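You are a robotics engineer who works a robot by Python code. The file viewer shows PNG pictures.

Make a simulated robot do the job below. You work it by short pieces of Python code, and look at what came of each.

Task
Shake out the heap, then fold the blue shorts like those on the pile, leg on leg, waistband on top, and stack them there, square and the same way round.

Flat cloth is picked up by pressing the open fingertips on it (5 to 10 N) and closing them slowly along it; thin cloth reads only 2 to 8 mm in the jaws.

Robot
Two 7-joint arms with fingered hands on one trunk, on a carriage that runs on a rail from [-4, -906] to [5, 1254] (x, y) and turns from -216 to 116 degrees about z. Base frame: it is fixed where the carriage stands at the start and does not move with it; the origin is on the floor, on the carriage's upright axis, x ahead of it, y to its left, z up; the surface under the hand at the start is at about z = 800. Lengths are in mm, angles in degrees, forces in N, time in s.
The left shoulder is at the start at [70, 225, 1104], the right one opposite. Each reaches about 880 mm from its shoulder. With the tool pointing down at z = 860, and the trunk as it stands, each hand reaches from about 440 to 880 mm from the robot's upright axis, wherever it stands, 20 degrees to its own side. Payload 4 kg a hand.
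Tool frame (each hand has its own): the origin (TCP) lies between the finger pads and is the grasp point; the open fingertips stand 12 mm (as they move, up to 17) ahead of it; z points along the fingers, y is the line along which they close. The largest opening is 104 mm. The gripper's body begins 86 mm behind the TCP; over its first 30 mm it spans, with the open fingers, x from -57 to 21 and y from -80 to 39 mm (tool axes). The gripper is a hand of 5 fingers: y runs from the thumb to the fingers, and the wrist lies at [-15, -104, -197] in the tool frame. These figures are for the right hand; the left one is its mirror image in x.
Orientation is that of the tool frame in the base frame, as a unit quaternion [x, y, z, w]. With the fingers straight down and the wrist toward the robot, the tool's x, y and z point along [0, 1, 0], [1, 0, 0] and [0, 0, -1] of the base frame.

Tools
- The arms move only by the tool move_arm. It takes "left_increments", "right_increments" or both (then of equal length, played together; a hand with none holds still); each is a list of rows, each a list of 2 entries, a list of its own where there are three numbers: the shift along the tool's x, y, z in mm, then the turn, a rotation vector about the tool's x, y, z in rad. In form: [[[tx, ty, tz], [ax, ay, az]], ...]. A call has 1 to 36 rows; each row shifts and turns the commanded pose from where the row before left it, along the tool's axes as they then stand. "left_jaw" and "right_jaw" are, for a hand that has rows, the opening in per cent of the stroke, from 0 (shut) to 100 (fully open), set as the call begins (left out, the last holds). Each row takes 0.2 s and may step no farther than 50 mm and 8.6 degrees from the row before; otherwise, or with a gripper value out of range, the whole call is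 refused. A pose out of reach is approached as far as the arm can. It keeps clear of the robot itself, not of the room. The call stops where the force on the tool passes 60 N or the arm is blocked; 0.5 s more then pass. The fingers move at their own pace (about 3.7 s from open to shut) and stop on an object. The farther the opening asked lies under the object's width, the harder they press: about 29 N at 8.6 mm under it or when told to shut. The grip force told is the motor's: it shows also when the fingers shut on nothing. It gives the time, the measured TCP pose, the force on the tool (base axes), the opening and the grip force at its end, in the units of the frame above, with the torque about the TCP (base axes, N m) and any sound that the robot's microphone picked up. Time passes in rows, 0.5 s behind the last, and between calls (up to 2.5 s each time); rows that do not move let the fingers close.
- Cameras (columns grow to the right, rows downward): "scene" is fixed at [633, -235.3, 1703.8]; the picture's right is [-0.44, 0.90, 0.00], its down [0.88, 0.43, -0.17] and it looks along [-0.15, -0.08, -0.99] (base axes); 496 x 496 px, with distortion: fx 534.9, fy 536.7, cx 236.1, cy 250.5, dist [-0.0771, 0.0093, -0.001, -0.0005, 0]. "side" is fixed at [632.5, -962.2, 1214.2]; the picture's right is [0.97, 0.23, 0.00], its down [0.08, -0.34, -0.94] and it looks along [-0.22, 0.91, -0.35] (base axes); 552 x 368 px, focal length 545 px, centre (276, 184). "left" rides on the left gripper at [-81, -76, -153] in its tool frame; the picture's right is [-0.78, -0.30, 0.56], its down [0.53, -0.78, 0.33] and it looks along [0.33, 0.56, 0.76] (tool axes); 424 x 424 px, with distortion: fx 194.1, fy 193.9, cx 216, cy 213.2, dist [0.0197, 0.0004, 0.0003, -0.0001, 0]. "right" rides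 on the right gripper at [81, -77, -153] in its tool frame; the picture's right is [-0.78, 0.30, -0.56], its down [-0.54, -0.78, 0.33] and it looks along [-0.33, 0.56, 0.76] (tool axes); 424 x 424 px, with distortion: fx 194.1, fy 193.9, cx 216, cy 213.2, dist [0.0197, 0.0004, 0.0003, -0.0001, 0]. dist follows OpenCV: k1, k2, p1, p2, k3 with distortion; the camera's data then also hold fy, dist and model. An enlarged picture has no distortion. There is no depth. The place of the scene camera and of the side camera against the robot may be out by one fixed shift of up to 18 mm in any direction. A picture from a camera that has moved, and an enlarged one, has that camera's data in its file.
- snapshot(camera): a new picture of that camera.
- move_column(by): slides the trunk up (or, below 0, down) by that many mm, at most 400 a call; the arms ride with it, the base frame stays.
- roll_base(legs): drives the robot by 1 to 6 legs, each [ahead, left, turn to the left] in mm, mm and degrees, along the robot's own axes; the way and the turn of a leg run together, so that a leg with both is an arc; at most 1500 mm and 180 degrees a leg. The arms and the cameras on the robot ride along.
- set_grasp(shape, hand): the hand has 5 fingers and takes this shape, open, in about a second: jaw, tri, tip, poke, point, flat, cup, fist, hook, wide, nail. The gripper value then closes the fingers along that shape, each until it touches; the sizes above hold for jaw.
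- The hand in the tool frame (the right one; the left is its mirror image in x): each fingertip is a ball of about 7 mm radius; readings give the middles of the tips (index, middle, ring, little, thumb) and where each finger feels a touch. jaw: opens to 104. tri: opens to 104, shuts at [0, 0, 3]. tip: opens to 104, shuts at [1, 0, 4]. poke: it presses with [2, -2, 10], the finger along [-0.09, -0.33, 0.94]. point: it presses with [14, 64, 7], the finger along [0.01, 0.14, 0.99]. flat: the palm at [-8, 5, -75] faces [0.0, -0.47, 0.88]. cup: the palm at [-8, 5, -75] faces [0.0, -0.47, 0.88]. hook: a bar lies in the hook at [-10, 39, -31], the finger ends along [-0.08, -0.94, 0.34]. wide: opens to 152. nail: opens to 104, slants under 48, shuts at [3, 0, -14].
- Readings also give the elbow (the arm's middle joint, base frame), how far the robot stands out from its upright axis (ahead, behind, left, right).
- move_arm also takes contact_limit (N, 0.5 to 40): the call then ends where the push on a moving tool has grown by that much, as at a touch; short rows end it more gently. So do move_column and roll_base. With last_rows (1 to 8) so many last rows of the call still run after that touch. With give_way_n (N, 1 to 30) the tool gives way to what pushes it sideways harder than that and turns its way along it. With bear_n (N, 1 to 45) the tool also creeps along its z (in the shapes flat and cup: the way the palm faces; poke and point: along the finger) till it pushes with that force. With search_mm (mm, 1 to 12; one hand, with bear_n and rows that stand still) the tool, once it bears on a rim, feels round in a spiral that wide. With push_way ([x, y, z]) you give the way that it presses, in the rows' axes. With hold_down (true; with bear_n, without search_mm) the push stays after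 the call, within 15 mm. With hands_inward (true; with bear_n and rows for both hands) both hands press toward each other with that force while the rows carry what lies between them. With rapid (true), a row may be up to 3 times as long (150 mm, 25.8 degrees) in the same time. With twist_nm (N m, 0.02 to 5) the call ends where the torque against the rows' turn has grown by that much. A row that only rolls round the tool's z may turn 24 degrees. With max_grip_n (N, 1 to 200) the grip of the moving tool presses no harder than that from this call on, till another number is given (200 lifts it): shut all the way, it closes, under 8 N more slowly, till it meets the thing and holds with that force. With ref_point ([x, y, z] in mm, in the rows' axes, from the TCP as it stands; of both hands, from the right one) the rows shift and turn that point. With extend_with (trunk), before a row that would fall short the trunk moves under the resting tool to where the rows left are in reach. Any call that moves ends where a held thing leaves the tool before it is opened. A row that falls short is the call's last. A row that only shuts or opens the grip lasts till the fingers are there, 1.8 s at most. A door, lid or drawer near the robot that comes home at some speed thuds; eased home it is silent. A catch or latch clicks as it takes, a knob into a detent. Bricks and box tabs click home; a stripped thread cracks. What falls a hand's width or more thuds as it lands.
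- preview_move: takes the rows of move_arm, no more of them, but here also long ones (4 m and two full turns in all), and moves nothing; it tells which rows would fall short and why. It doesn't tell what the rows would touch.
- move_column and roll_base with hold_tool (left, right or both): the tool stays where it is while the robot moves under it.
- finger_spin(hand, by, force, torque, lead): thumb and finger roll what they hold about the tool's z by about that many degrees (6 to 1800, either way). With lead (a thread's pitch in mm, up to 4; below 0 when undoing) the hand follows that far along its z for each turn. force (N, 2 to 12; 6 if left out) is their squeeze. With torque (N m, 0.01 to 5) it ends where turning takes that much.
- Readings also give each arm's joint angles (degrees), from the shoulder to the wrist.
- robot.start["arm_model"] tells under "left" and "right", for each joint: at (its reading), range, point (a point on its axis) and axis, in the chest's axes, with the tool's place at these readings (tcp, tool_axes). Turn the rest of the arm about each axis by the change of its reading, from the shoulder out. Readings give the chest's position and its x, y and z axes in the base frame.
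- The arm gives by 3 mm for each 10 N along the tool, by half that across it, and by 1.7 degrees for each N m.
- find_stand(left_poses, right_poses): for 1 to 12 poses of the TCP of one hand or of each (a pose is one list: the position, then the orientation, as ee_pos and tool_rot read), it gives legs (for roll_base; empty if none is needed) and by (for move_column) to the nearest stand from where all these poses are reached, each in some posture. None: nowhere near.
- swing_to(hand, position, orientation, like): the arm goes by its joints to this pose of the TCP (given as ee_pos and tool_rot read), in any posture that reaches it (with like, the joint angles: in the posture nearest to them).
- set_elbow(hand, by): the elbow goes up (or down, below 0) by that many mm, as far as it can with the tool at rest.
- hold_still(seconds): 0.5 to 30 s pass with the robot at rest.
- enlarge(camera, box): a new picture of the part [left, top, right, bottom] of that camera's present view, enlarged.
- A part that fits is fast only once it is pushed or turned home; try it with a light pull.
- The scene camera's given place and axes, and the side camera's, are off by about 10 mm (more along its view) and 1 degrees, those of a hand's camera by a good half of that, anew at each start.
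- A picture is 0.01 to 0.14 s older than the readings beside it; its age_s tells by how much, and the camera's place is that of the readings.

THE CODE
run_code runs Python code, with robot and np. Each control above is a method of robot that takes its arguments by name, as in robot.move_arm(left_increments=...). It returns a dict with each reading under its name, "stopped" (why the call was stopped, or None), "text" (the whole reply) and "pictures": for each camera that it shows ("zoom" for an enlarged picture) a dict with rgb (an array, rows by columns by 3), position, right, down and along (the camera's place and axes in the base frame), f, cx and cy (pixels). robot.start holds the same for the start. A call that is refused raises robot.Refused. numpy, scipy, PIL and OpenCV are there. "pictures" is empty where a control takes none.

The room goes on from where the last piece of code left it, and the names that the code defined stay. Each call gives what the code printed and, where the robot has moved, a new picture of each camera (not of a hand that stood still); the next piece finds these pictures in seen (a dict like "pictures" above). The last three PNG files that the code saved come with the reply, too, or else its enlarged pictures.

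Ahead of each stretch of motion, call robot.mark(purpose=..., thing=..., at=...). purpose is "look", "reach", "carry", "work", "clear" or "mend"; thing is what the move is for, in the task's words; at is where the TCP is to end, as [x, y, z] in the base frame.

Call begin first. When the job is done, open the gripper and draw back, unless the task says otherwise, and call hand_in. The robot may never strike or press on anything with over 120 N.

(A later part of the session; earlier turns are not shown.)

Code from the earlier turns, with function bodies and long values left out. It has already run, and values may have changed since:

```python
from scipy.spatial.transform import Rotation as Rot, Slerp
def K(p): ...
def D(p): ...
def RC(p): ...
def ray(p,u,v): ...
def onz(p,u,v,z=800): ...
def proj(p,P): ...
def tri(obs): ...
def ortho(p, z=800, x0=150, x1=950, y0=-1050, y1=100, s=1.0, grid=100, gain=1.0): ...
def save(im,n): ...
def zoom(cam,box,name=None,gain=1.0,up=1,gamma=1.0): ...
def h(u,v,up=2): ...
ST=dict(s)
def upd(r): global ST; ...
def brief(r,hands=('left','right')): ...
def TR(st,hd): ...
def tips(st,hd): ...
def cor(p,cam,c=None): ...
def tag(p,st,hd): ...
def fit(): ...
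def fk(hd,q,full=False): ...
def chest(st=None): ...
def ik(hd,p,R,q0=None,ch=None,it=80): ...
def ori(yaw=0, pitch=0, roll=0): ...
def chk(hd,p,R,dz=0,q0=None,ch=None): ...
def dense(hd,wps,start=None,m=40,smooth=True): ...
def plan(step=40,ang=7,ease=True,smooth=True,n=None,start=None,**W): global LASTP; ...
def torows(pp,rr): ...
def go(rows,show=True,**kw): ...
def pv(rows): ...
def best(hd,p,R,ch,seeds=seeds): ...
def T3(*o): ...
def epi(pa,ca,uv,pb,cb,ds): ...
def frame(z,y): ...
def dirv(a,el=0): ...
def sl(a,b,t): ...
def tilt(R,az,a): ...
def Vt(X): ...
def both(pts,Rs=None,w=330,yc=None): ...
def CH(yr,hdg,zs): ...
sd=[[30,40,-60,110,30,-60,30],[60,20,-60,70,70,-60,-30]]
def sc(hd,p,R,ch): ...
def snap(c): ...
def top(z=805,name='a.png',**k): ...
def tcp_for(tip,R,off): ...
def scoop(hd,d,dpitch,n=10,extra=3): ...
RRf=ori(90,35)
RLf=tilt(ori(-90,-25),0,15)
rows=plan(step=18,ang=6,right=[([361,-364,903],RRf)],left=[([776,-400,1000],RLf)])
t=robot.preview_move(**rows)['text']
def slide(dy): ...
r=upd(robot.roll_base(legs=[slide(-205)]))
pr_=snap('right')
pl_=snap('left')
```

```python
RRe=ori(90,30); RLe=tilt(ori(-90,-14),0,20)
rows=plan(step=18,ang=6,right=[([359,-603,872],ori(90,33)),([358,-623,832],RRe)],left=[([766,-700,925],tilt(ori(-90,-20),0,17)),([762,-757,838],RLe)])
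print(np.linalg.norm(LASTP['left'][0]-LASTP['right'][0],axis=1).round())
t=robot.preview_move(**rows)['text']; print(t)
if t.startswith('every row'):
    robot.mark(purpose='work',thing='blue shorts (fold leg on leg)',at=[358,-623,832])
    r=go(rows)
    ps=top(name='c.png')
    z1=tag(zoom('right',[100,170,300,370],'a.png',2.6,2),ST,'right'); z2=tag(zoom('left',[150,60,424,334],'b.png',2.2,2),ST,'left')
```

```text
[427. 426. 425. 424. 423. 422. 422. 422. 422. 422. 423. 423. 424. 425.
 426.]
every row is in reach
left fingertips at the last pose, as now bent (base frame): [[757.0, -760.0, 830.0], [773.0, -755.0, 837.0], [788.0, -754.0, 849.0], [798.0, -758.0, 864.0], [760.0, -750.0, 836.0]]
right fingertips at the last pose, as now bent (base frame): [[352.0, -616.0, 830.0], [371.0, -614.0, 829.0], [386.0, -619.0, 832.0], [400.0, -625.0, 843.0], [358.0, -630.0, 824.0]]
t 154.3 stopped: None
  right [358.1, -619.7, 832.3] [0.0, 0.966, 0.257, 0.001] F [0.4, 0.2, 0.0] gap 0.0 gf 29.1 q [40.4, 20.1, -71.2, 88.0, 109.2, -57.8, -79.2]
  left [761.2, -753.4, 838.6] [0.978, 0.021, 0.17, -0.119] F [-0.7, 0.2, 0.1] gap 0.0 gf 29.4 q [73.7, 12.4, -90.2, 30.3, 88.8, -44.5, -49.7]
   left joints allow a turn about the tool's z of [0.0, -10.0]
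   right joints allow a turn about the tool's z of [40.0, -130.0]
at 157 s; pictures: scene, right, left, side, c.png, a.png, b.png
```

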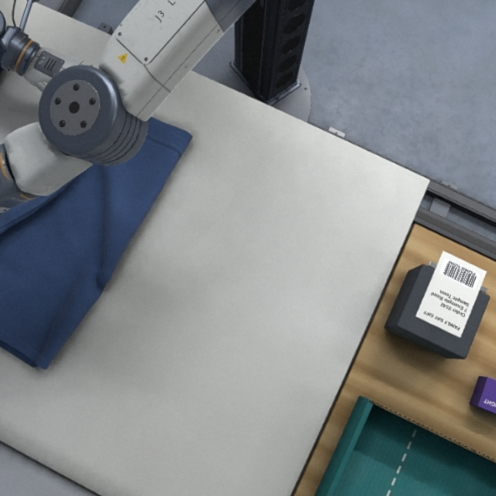

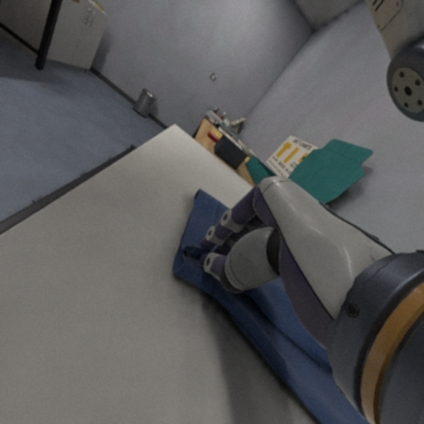

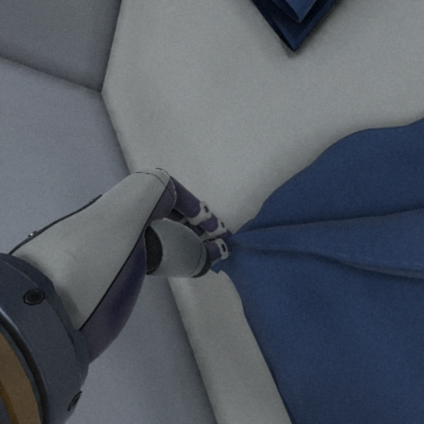

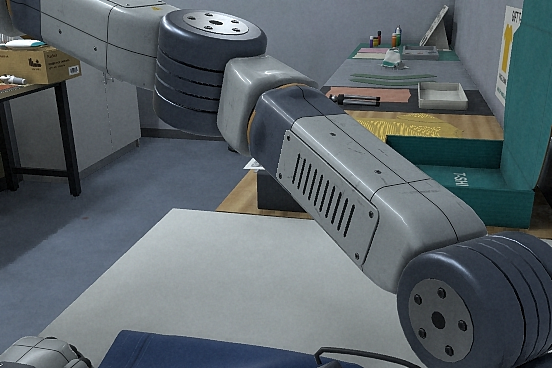

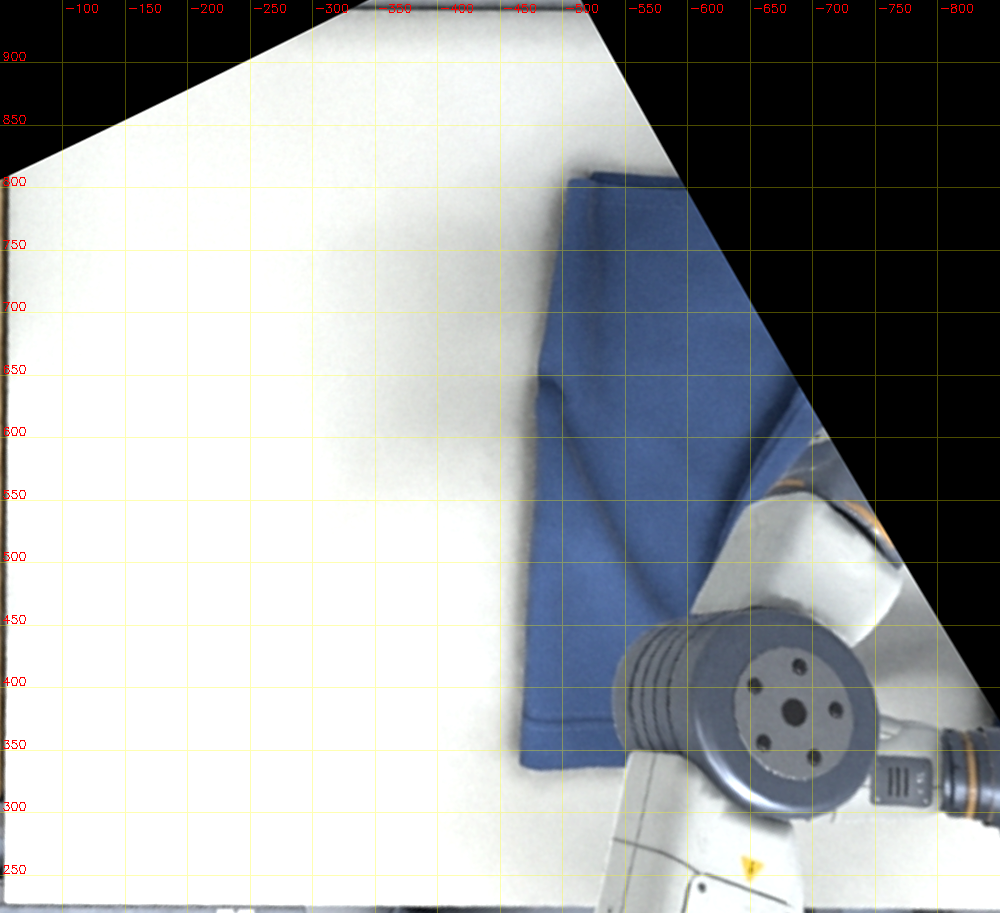

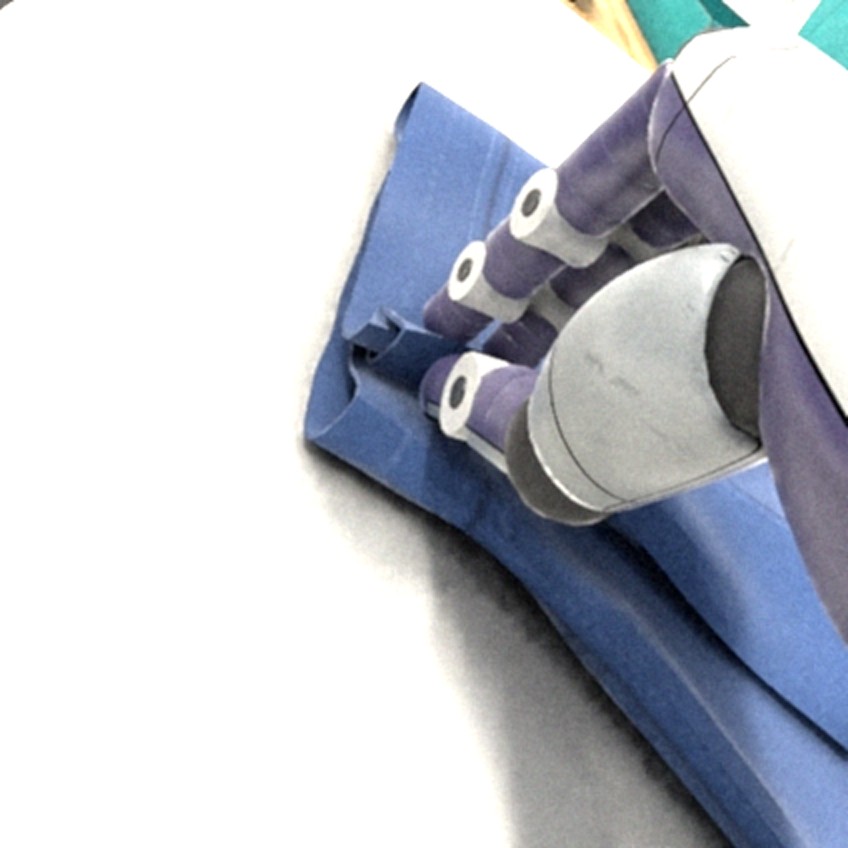

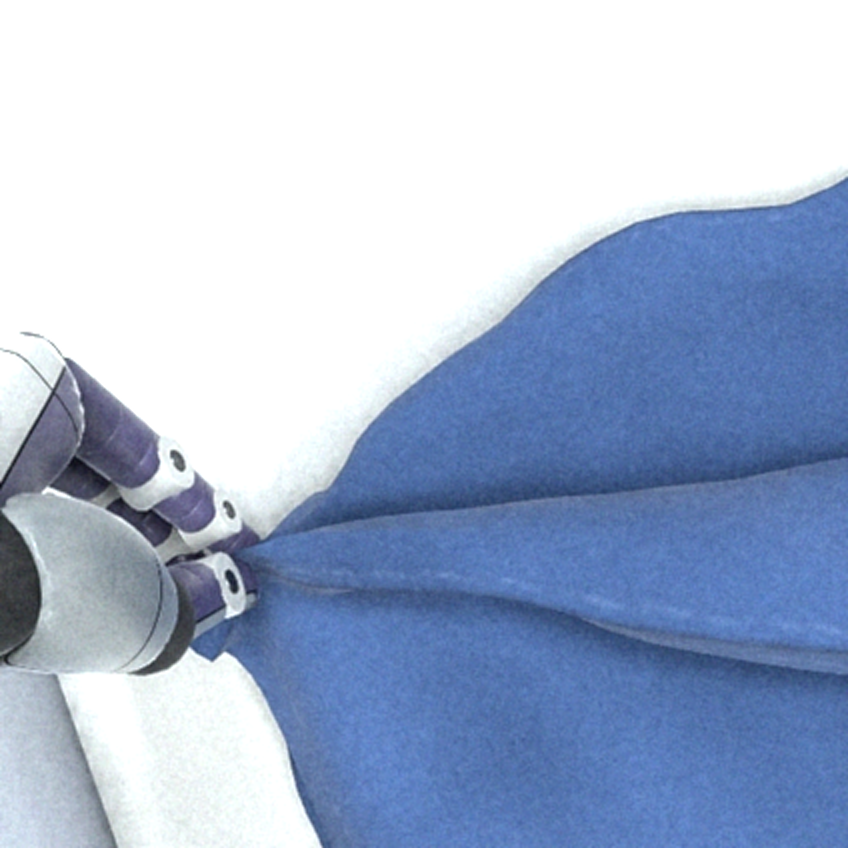

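```python
a=plan(n=5,ease=False,right=[([358,-626,829],ori(90,14))],left=[([762,-757,834],tilt(ori(-90,-4),0,20))])
st={k:(v[0][-1],v[1][-1]) for k,v in LASTP.items()}
b=plan(step=16,ang=5,start=st,right=[([358,-662,836],ori(90,12)),([375,-690,905],ori(88,10))],left=[([760,-785,842],tilt(ori(-90,8),0,22)),([735,-770,920],tilt(ori(-88,8),0,18))])
rows={k:a[k]+b[k] for k in a}
t=robot.preview_move(**rows)['text']; print(t)
if t.startswith('every row'):
    robot.mark(purpose='clear',thing='blue shorts',at=[375,-690,905])
    r=go(rows,left_jaw=35,right_jaw=35)
    pr_=snap('right'); pl_=snap('left')
    save(ortho(pl_,z=812,x0=280,x1=880,y0=-850,y1=-400,s=1.6,grid=50,gain=2),'b.png')
    save(ortho(pr_,z=812,x0=280,x1=880,y0=-850,y1=-400,s=1.6,grid=50,gain=2),'a.png')
```

```text
every row is in reach
left fingertips at the last pose, as now bent (base frame): [[730.0, -779.0, 914.0], [746.0, -773.0, 919.0], [761.0, -770.0, 929.0], [772.0, -769.0, 945.0], [734.0, -767.0, 916.0]]
right fingertips at the last pose, as now bent (base frame): [[369.0, -687.0, 901.0], [388.0, -687.0, 900.0], [403.0, -691.0, 904.0], [417.0, -693.0, 917.0], [374.0, -703.0, 901.0]]
t 163.6 stopped: None
  right [374.6, -690.0, 904.8] [0.017, 0.996, 0.087, 0.001] F [0.2, -0.3, -0.2] gap 34.3 gf 0.0 q [58.5, 25.6, -75.9, 99.5, 98.9, -62.9, -54.5]
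  left [735.1, -770.0, 920.0] [0.984, 0.006, 0.162, 0.071] F [-0.2, -0.1, 0.3] gap 34.7 gf 0.0 q [72.6, 30.2, -80.9, 58.6, 95.7, -36.3, -50.0]
   left joints allow a turn about the tool's z of [40.0, -10.0]
   right joints allow a turn about the tool's z of [130.0, -140.0]
at 164 s; pictures: scene, right, left, side, b.png, a.png
```

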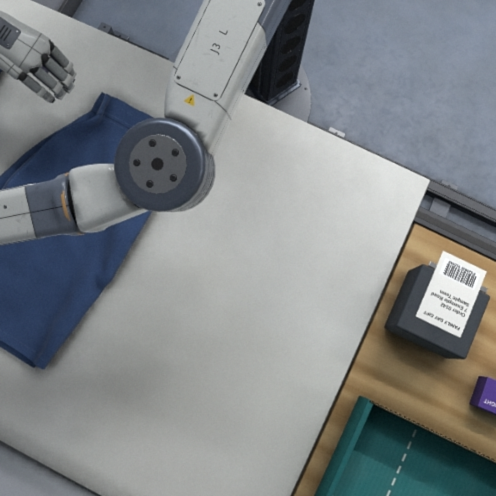

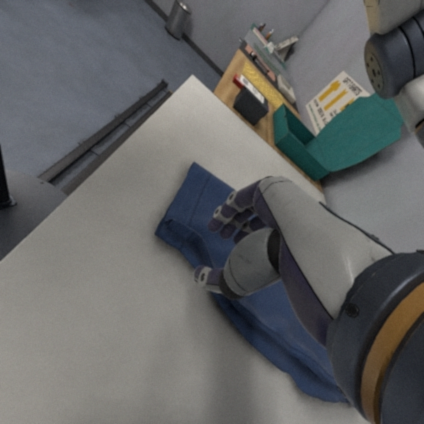

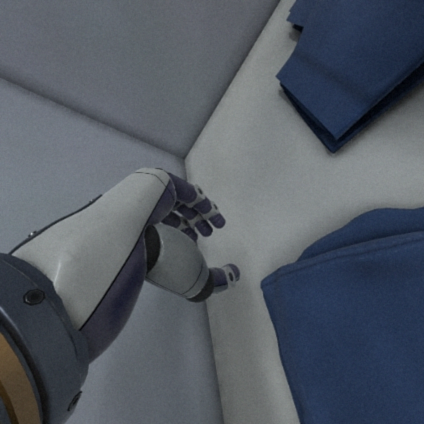

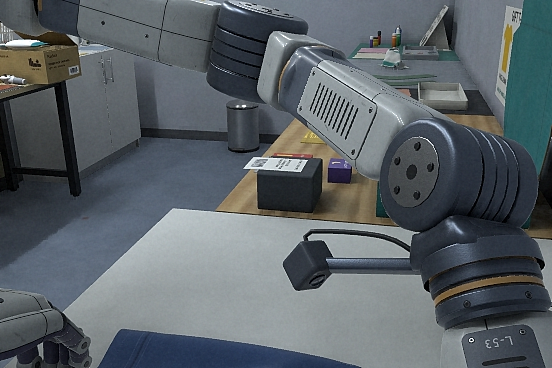

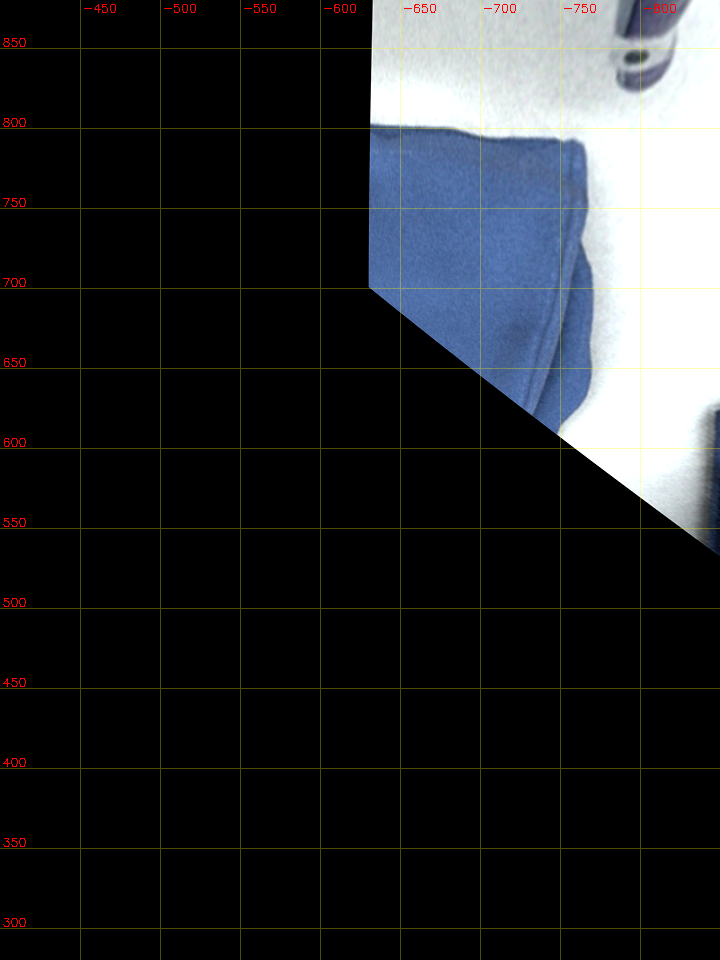

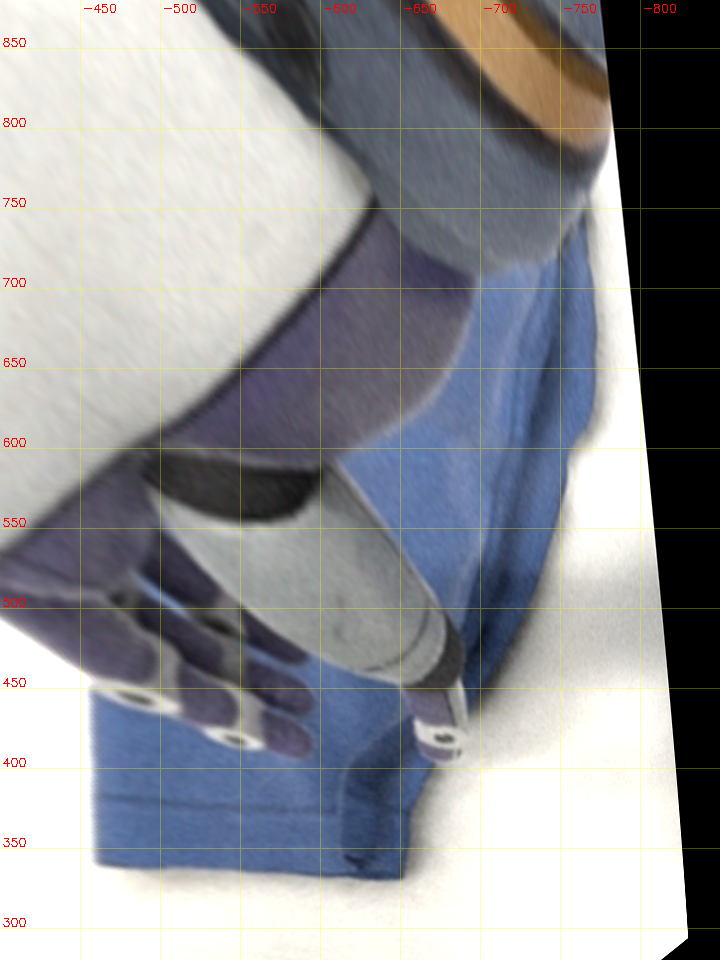

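```python
z1=tag(zoom('right',[140,150,280,290],'a.png',2.6,2),ST,'right'); z2=tag(zoom('right',[190,250,364,424],'b.png',2.6,2),ST,'right')
z3=zoom('scene',[0,70,150,220],'c.png',2.2,2)
```

```text
at 164 s; pictures: a.png, b.png, c.png
```

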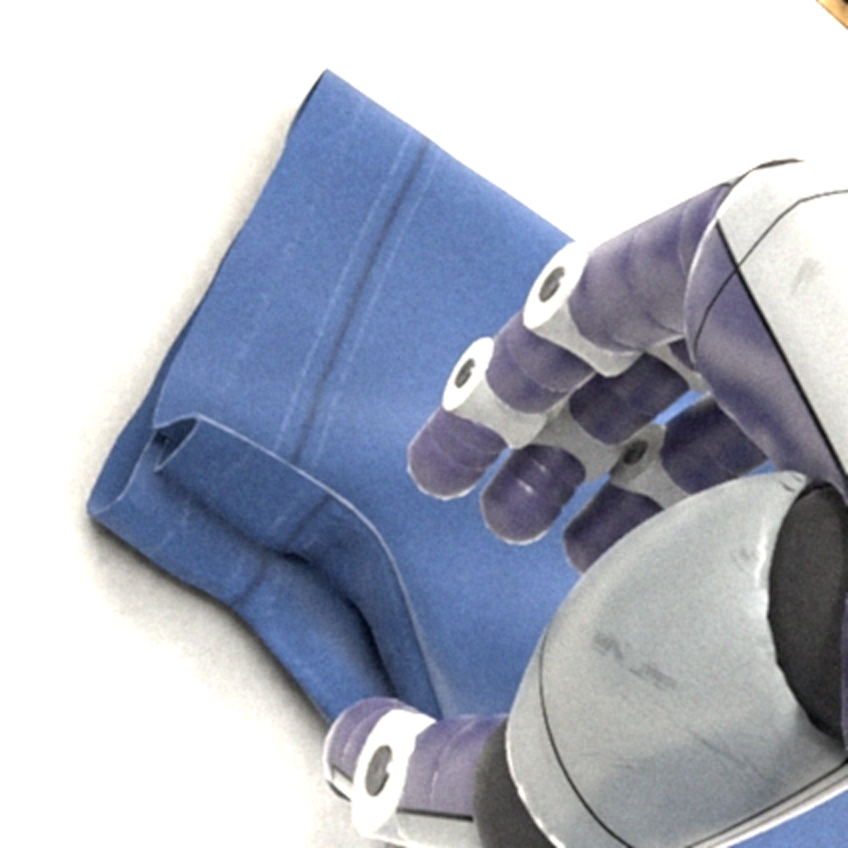

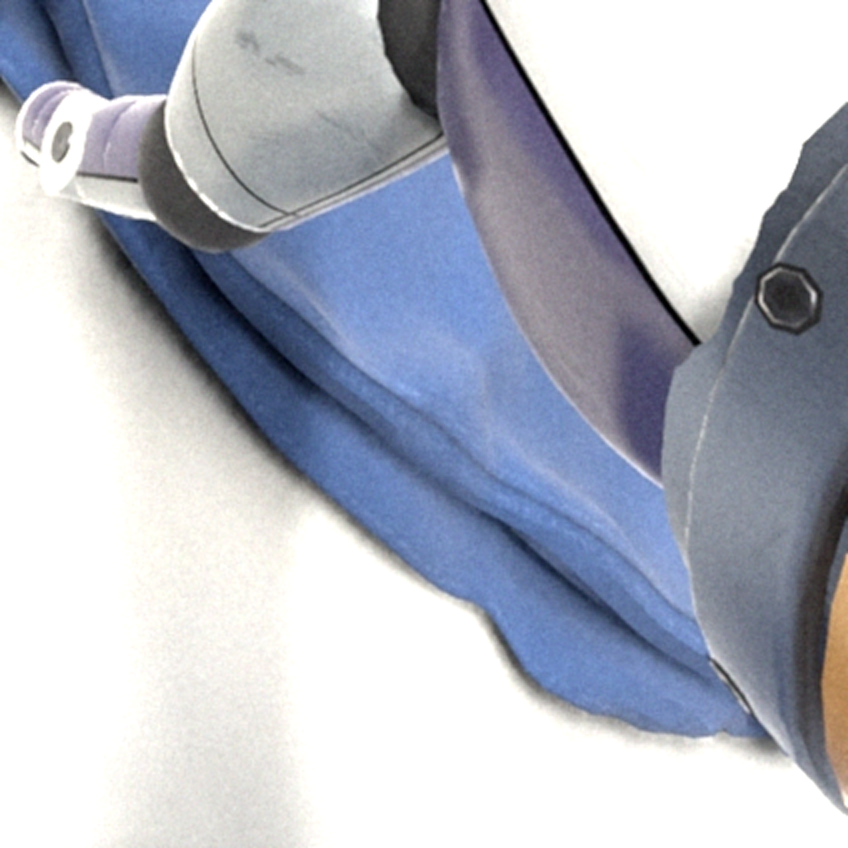

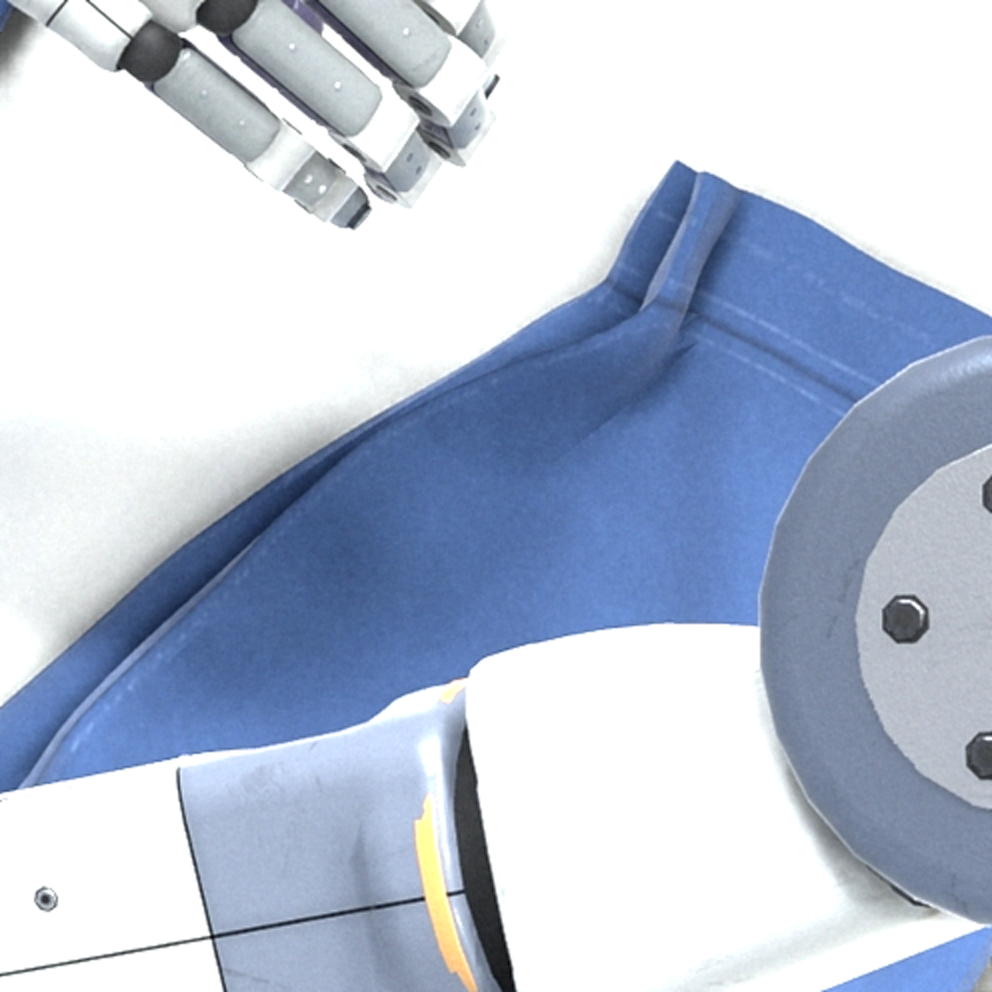

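```python
T3(('right',z1,h(198,417)),('scene',z3,h(705,175)));T3(('right',z1,h(328,490)),('scene',z3,h(672,305)));T3(('right',z1,h(90,513)),('scene',z3,h(678,162)))
Rb=ori(90,-18); fo=np.array(ST['right_fingertips'][0]); print(ST['right_fingertips'])
w=[(tcp_for([352,-610,868],ori(90,-8),fo),ori(90,-8)),(tcp_for([350,-585,828],Rb,fo),Rb),(tcp_for([350,-605,819],Rb,fo),Rb),(tcp_for([350,-655,817],Rb,fo),Rb),(tcp_for([362,-675,850],ori(88,-12),fo),ori(88,-12)),([400,-700,905],ori(80,0))]
rows=plan(step=18,ang=6,right=w)
t=robot.preview_move(**rows)['text']; print(t)
if t.startswith('every row'):
    robot.mark(purpose='work',thing='blue shorts (smooth the waist corner)',at=list(w[3][0]))
    r=go(rows)
    z1=tag(zoom('right',[100,150,280,330],'a.png',2.6,2),ST,'right')
    z3=zoom('scene',[0,70,150,220],'c.png',2.2,2)
```

```text
[ 342. -630.  834.] [0.7, 0.7]
[ 379. -624.  827.] [1.2, 1.2]
[ 333. -650.  809.] [0.7, 0.7]
[[5.3, 26.0, 4.5], [-11.0, 26.5, 4.4], [-26.8, 25.9, -0.3], [-41.9, 27.6, -11.8], [0.0, -25.7, 3.8]]
every row is in reach
right fingertips at the last pose, as now bent (base frame): [[399.0, -674.0, 901.0], [416.0, -676.0, 901.0], [431.0, -679.0, 905.0], [446.0, -680.0, 917.0], [396.0, -726.0, 901.0]]
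t 167.5 stopped: None
  right [400.8, -699.7, 905.3] [0.087, 0.996, 0.001, 0.001] F [-0.1, 0.1, -0.1] gap 37.8 gf 0.1 q [65.6, 22.9, -81.3, 98.8, 90.1, -61.9, -39.4]
   right joints allow a turn about the tool's z of [120.0, -150.0]
at 167 s; pictures: scene, right, side, a.png, c.png
```

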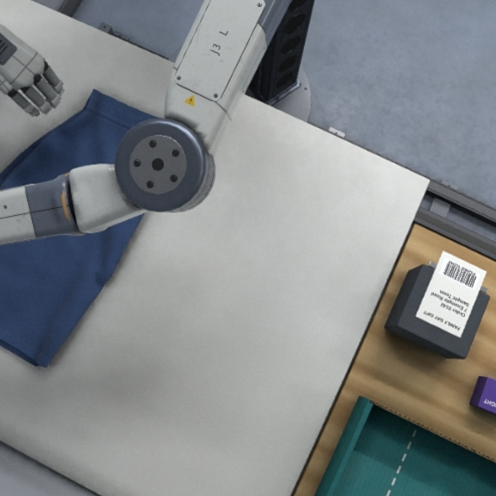

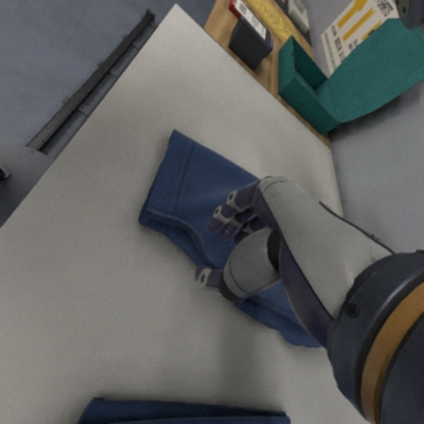

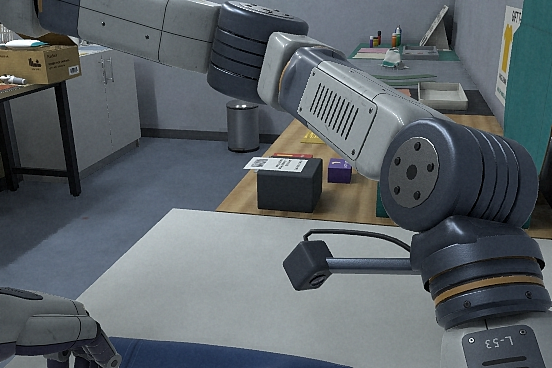

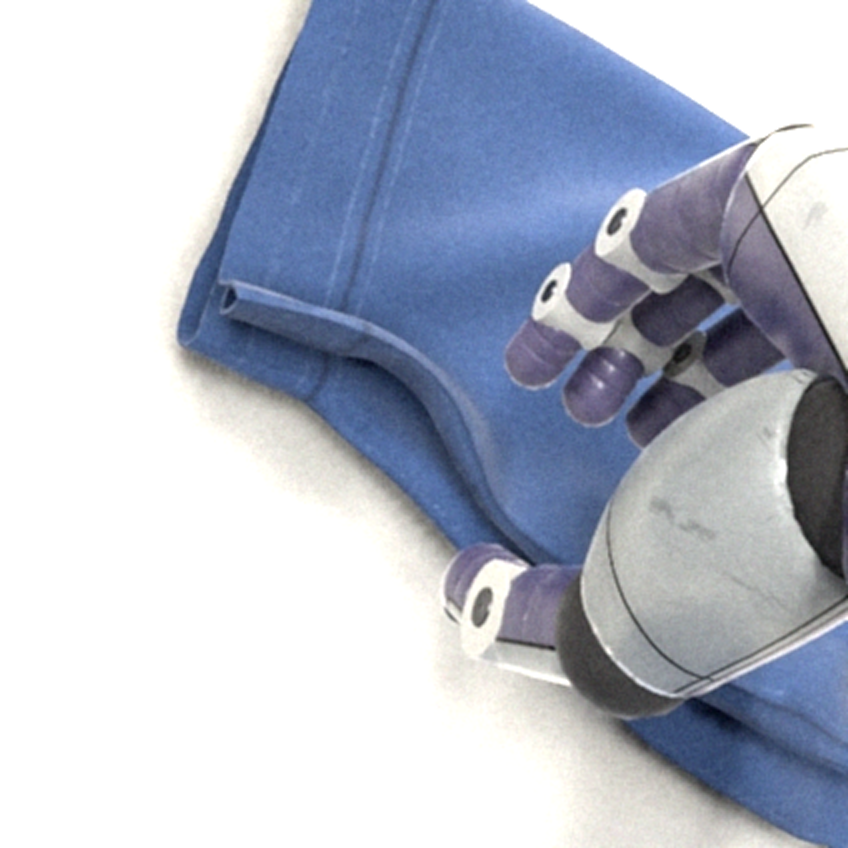

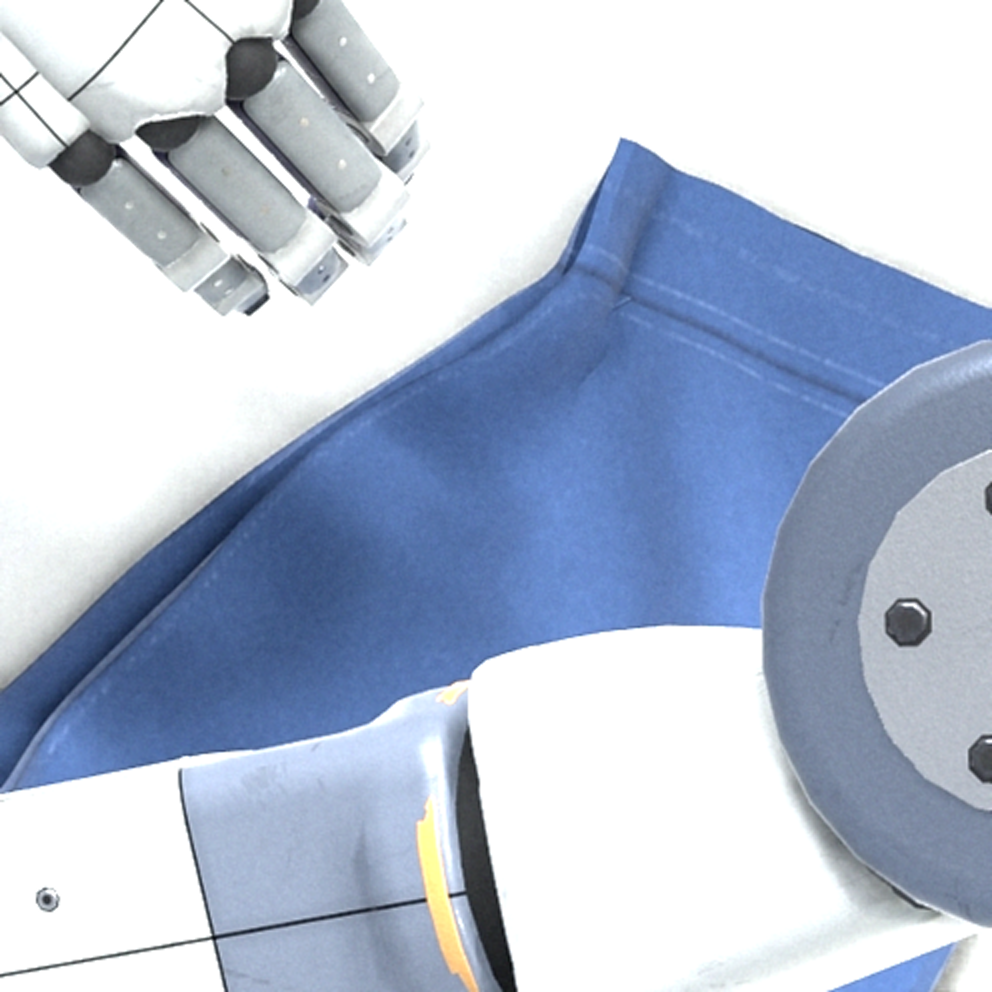

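```python
robot.mark(purpose='reach',thing='waistband of the blue shorts',at=[350,-635,815])
r=upd(robot.roll_base(legs=[[0,0,27.8]])); r=upd(robot.move_column(by=45)); brief(r); print(r['robot x, y, heading'],r['chest position'])
ps=top(name='c.png')
pr_=snap('right'); pl_=snap('left')
save(ortho(pl_,z=812,x0=280,x1=880,y0=-850,y1=-400,s=1.6,grid=50,gain=2),'b.png')
```

```text
t 170.5 stopped: None
  left [753.8, -415.2, 964.4] [0.956, 0.234, 0.173, 0.032] F [0.2, 0.1, 0.2] gap 34.3 gf 0.0 q [72.9, 30.3, -81.0, 58.9, 95.5, -36.4, -49.6]
  right [423.7, -503.1, 949.5] [-0.146, 0.989, 0.001, 0.001] F [-0.1, 0.1, -0.1] gap 37.8 gf 0.0 q [65.7, 23.0, -81.3, 99.0, 90.2, -61.9, -39.4]
[-6.0, -555.5, -0.8] [-1.5, -552.9, 1271.5]
at 171 s; pictures: scene, right, left, side, c.png, b.png
```

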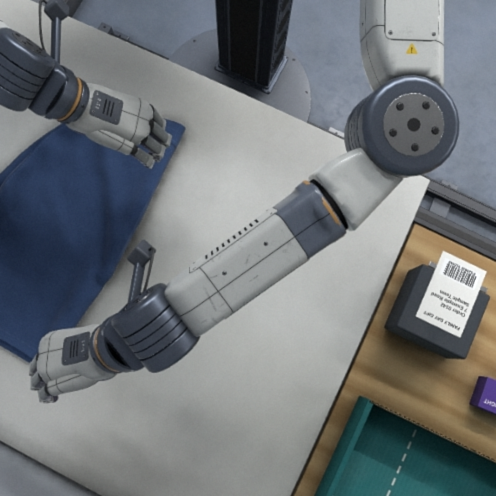

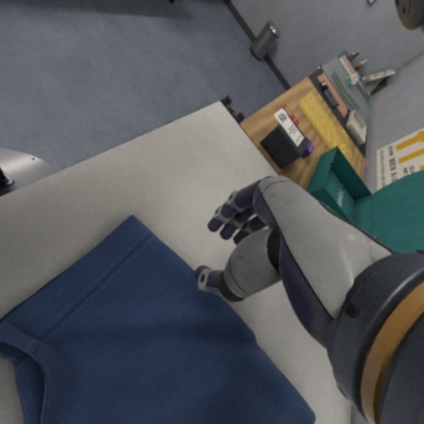

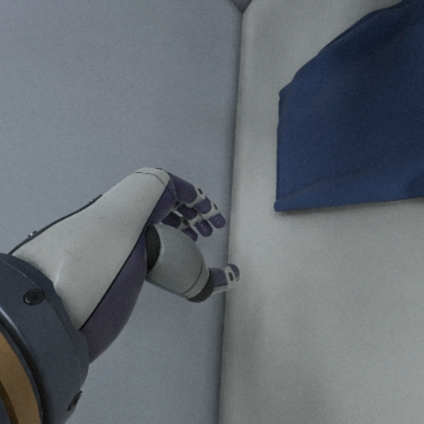

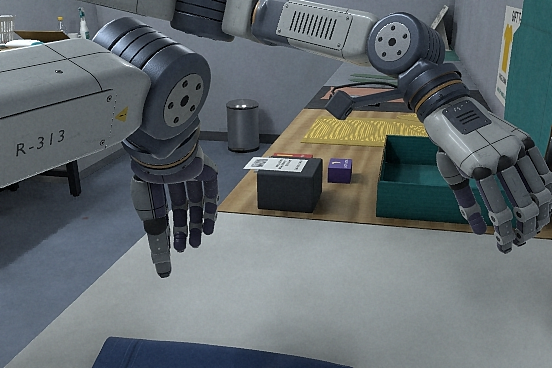

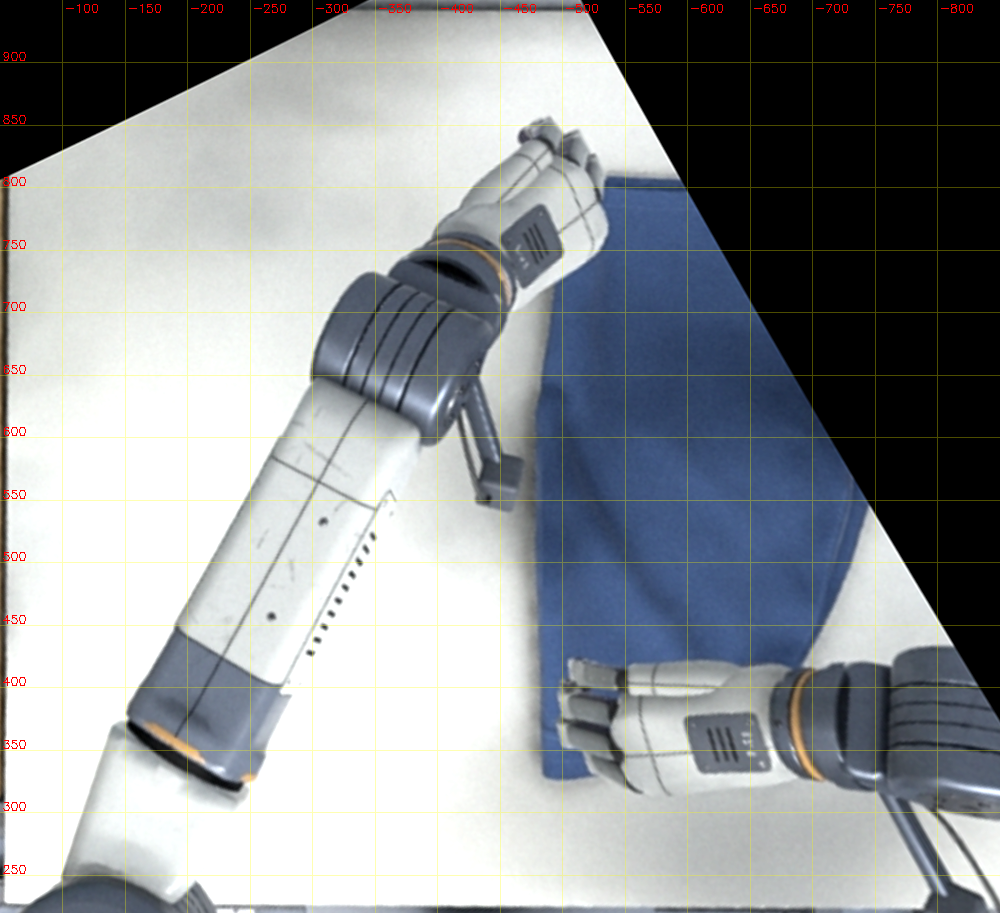

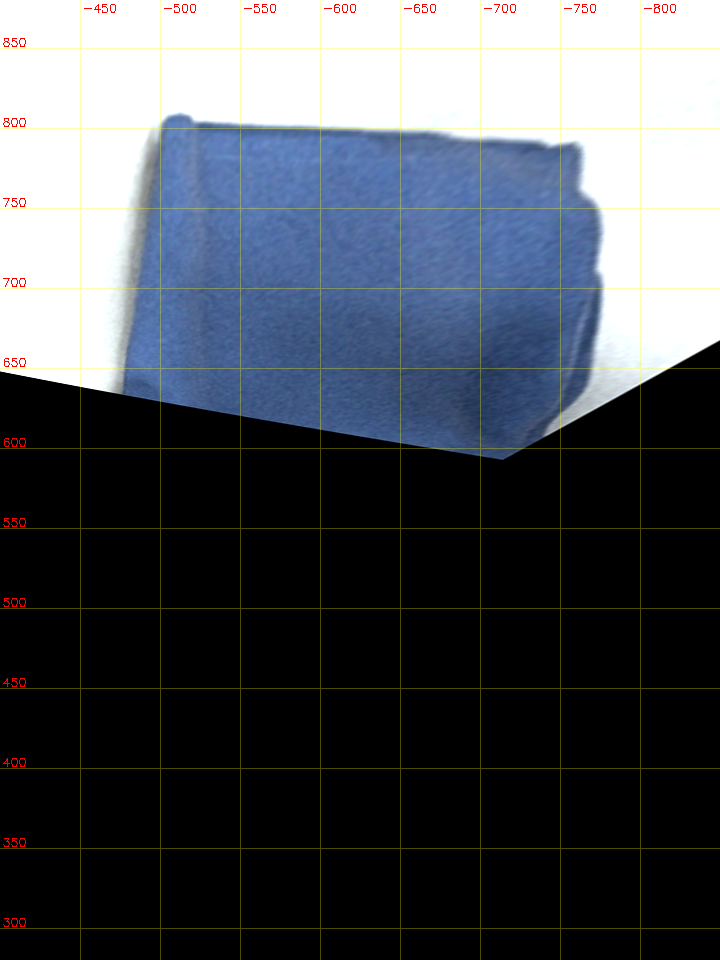

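```python
save(ortho(pr_,z=812,x0=290,x1=480,y0=-720,y1=-440,s=3.5,grid=25,gain=2.2),'a.png')
def ori2(sg,yaw,pitch,roll): # sg=+1 right hand, -1 left hand; yaw and roll point the fingers inward
    return Rot.from_euler('x',sg*roll,degrees=True)*ori(sg*yaw,pitch)
def tipz(R,T): return (R.apply(np.array(T))).round(1)
Tr=[[6.5,36.4,4.6],[-11.2,36.5,4.0],[-27.7,35.5,-0.7],[-42.1,37.8,-12.2],[0.5,-37.2,3.2]]
Tl=[[-6.5,36.1,3.0],[11.0,36.1,4.3],[27.3,35.4,0.1],[42.3,36.9,-13.0],[-0.2,-36.6,2.8]]
for pch in (8,10):
    print(tipz(ori2(1,15,pch,11),Tr),tipz(ori2(-1,15,pch,11),Tl),ori2(1,15,pch,11).apply([81,-77,-153]).round(),ori2(1,15,pch,11).apply([-15,-104,-197]).round())
for x,z,p in ((340,815,9),(345,900,0),(360,990,-15),(520,1000,-15),(750,838,0)):
    chk('right',[x,-635,z],ori2(1,15,p,11),q0=sd[0]); chk('left',[x,-503,z],ori2(-1,15,p,11),q0=sd[0])
```

```text
[[ 33.8  15.4   3.5]
 [ 38.3  -1.5   0.8]
 [ 41.  -18.4   2.2]
 [ 45.4 -34.1  11. ]
 [-35.3  -7.2  -9.9]] [[ 33.3 -15.    5. ]
 [ 38.    1.3   0.5]
 [ 40.9  17.9   1.4]
 [ 44.5  34.7  11.6]
 [-34.7   7.4  -9.5]] [-115.   25.  148.] [-122.  -82.  168.]
[[ 33.7  15.1   4.8]
 [ 38.3  -1.8   2.1]
 [ 40.8 -18.7   3.3]
 [ 44.8 -34.5  12.2]
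 [-35.   -6.9 -11.1]] [[ 33.2 -14.7   6.2]
 [ 37.9   1.6   1.8]
 [ 40.8  18.2   2.6]
 [ 43.9  35.1  12.7]
 [-34.4   7.1 -10.7]] [-120.   25.  145.] [-128.  -83.  163.]
right [ 340 -635  815] dz 0 q [ -4.  42. -55. 127. -16. -51.  64.] err 0 0 margin 17 elbow [  55. -994. 1007.]
left [ 340 -503  815] dz 0 q [ -4.  38. -56. 126. -20. -55.  65.] err 0 0 margin 18 elbow [  69. -135.  992.]
right [ 345 -635  900] dz 0 q [ 14.  44. -57. 139.   8. -73.  60.] err 0 0 margin 5 elbow [  130. -1005.  1026.]
left [ 345 -503  900] dz 0 q [ 13.  39. -58. 138.   4. -78.  61.] err 0 0 margin 6 elbow [ 149. -130. 1006.]
right [ 360 -635  990] dz 0 q [ 62.  47. -78. 138.  51. -80.  74.] err 0 0 margin 6 elbow [  279. -1020.  1161.]
left [ 360 -503  990] dz 0 q [ 66.  43. -82. 138.  49. -82.  81.] err 0 0 margin 6 elbow [ 317. -115. 1168.]
right [ 520 -635 1000] dz 0 q [ 66.  38. -71. 107.  61. -75.  52.] err 0 0 margin 37 elbow [ 318. -979. 1165.]
left [ 520 -503 1000] dz 0 q [ 67.  37. -73. 108.  59. -76.  56.] err 0 0 margin 36 elbow [ 341. -147. 1167.]
right [ 750 -635  838] dz 0 q [ 58.   7. -56.  35.  56. -38.   5.] err 0 0 margin 30 elbow [ 357. -810. 1100.]
left [ 750 -503  838] dz 0 q [ 57.   8. -57.  37.  52. -38.  12.] err 0 0 margin 31 elbow [ 364. -306. 1096.]
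at 171 s; pictures: a.png
```

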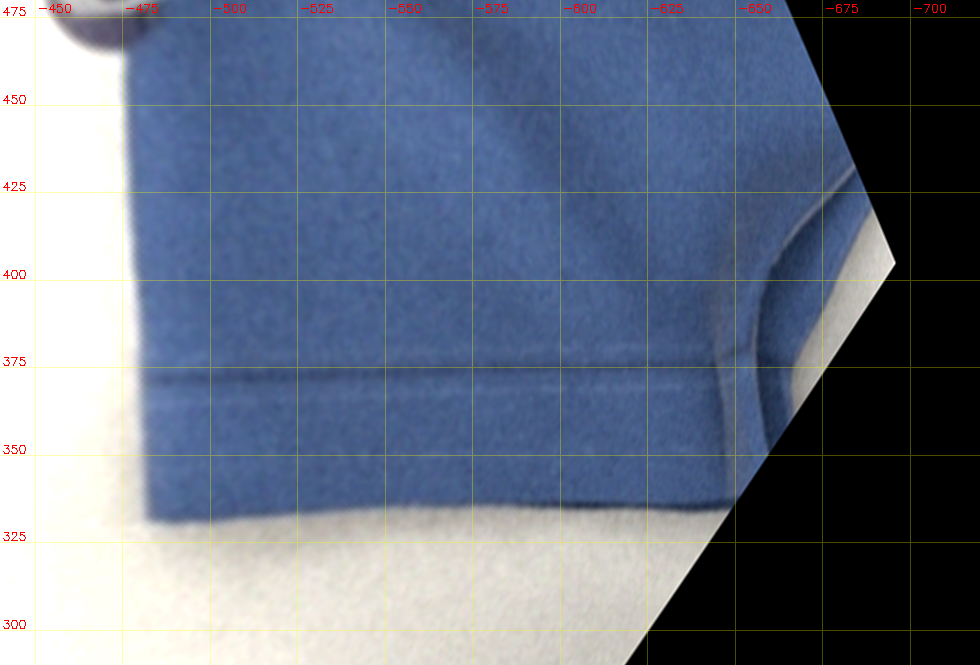

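```python
RRg=ori2(1,15,4.5,11); RLg=ori2(-1,15,5,11)
pL,RL=TR(ST,'left'); pR,RR=TR(ST,'right')
rows=plan(step=38,ang=7.5,right=[([390,-610,905],sl(RR,RRg,0.55)),([350,-633,862],sl(RR,RRg,0.97)),([343,-632,840],RRg)],
 left=[([560,-435,930],sl(RL,RLg,0.55)),([375,-490,868],sl(RL,RLg,0.97)),([343,-505,840],RLg)])
t=robot.preview_move(**rows)['text']; print(t)
if t.startswith('every row'):
    robot.mark(purpose='reach',thing='waistband of the blue shorts',at=[343,-632,815])
    r=go(rows,left_jaw=56,right_jaw=56)
    print(tips(ST,'left').round(1),tips(ST,'right').round(1))
    za_=tag(zoom('right',[80,130,300,350],'a.png',2.4,2),ST,'right'); zb_=tag(zoom('left',[140,130,360,350],'b.png',2.2,2),ST,'left')
```

```text
every row is in reach
left fingertips at the last pose, as now bent (base frame): [[366.0, -518.0, 841.0], [370.0, -502.0, 838.0], [375.0, -486.0, 839.0], [380.0, -469.0, 848.0], [317.0, -500.0, 834.0]]
right fingertips at the last pose, as now bent (base frame): [[366.0, -620.0, 841.0], [370.0, -636.0, 839.0], [375.0, -652.0, 839.0], [380.0, -668.0, 848.0], [318.0, -638.0, 834.0]]
t 174.5 stopped: None
  right [342.4, -632.1, 841.0] [0.608, 0.786, 0.108, -0.032] F [-0.2, -0.1, -0.1] gap 58.1 gf 0.1 q [9.5, 45.4, -64.0, 130.7, -7.6, -60.3, 67.6]
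  left [342.8, -506.0, 840.6] [0.785, 0.609, -0.033, 0.11] F [0.3, 0.3, 0.0] gap 57.3 gf 0.0 q [22.4, 44.0, -79.7, 130.0, -11.4, -66.6, 80.6]
   left joints allow a turn about the tool's z of [330.0, -90.0]
   right joints allow a turn about the tool's z of [90.0, -80.0]
[[ 376.5 -521.   842.3]
 [ 380.7 -504.7  839.8]
 [ 385.4 -488.7  840.3]
 [ 390.5 -472.2  849.2]
 [ 307.2 -498.3  832.7]] [[ 375.7 -616.8  842.4]
 [ 380.2 -632.6  840.1]
 [ 384.7 -649.3  841.3]
 [ 389.9 -666.2  850.3]
 [ 307.  -640.3  833. ]]
at 175 s; pictures: scene, right, left, side, a.png, b.png
```

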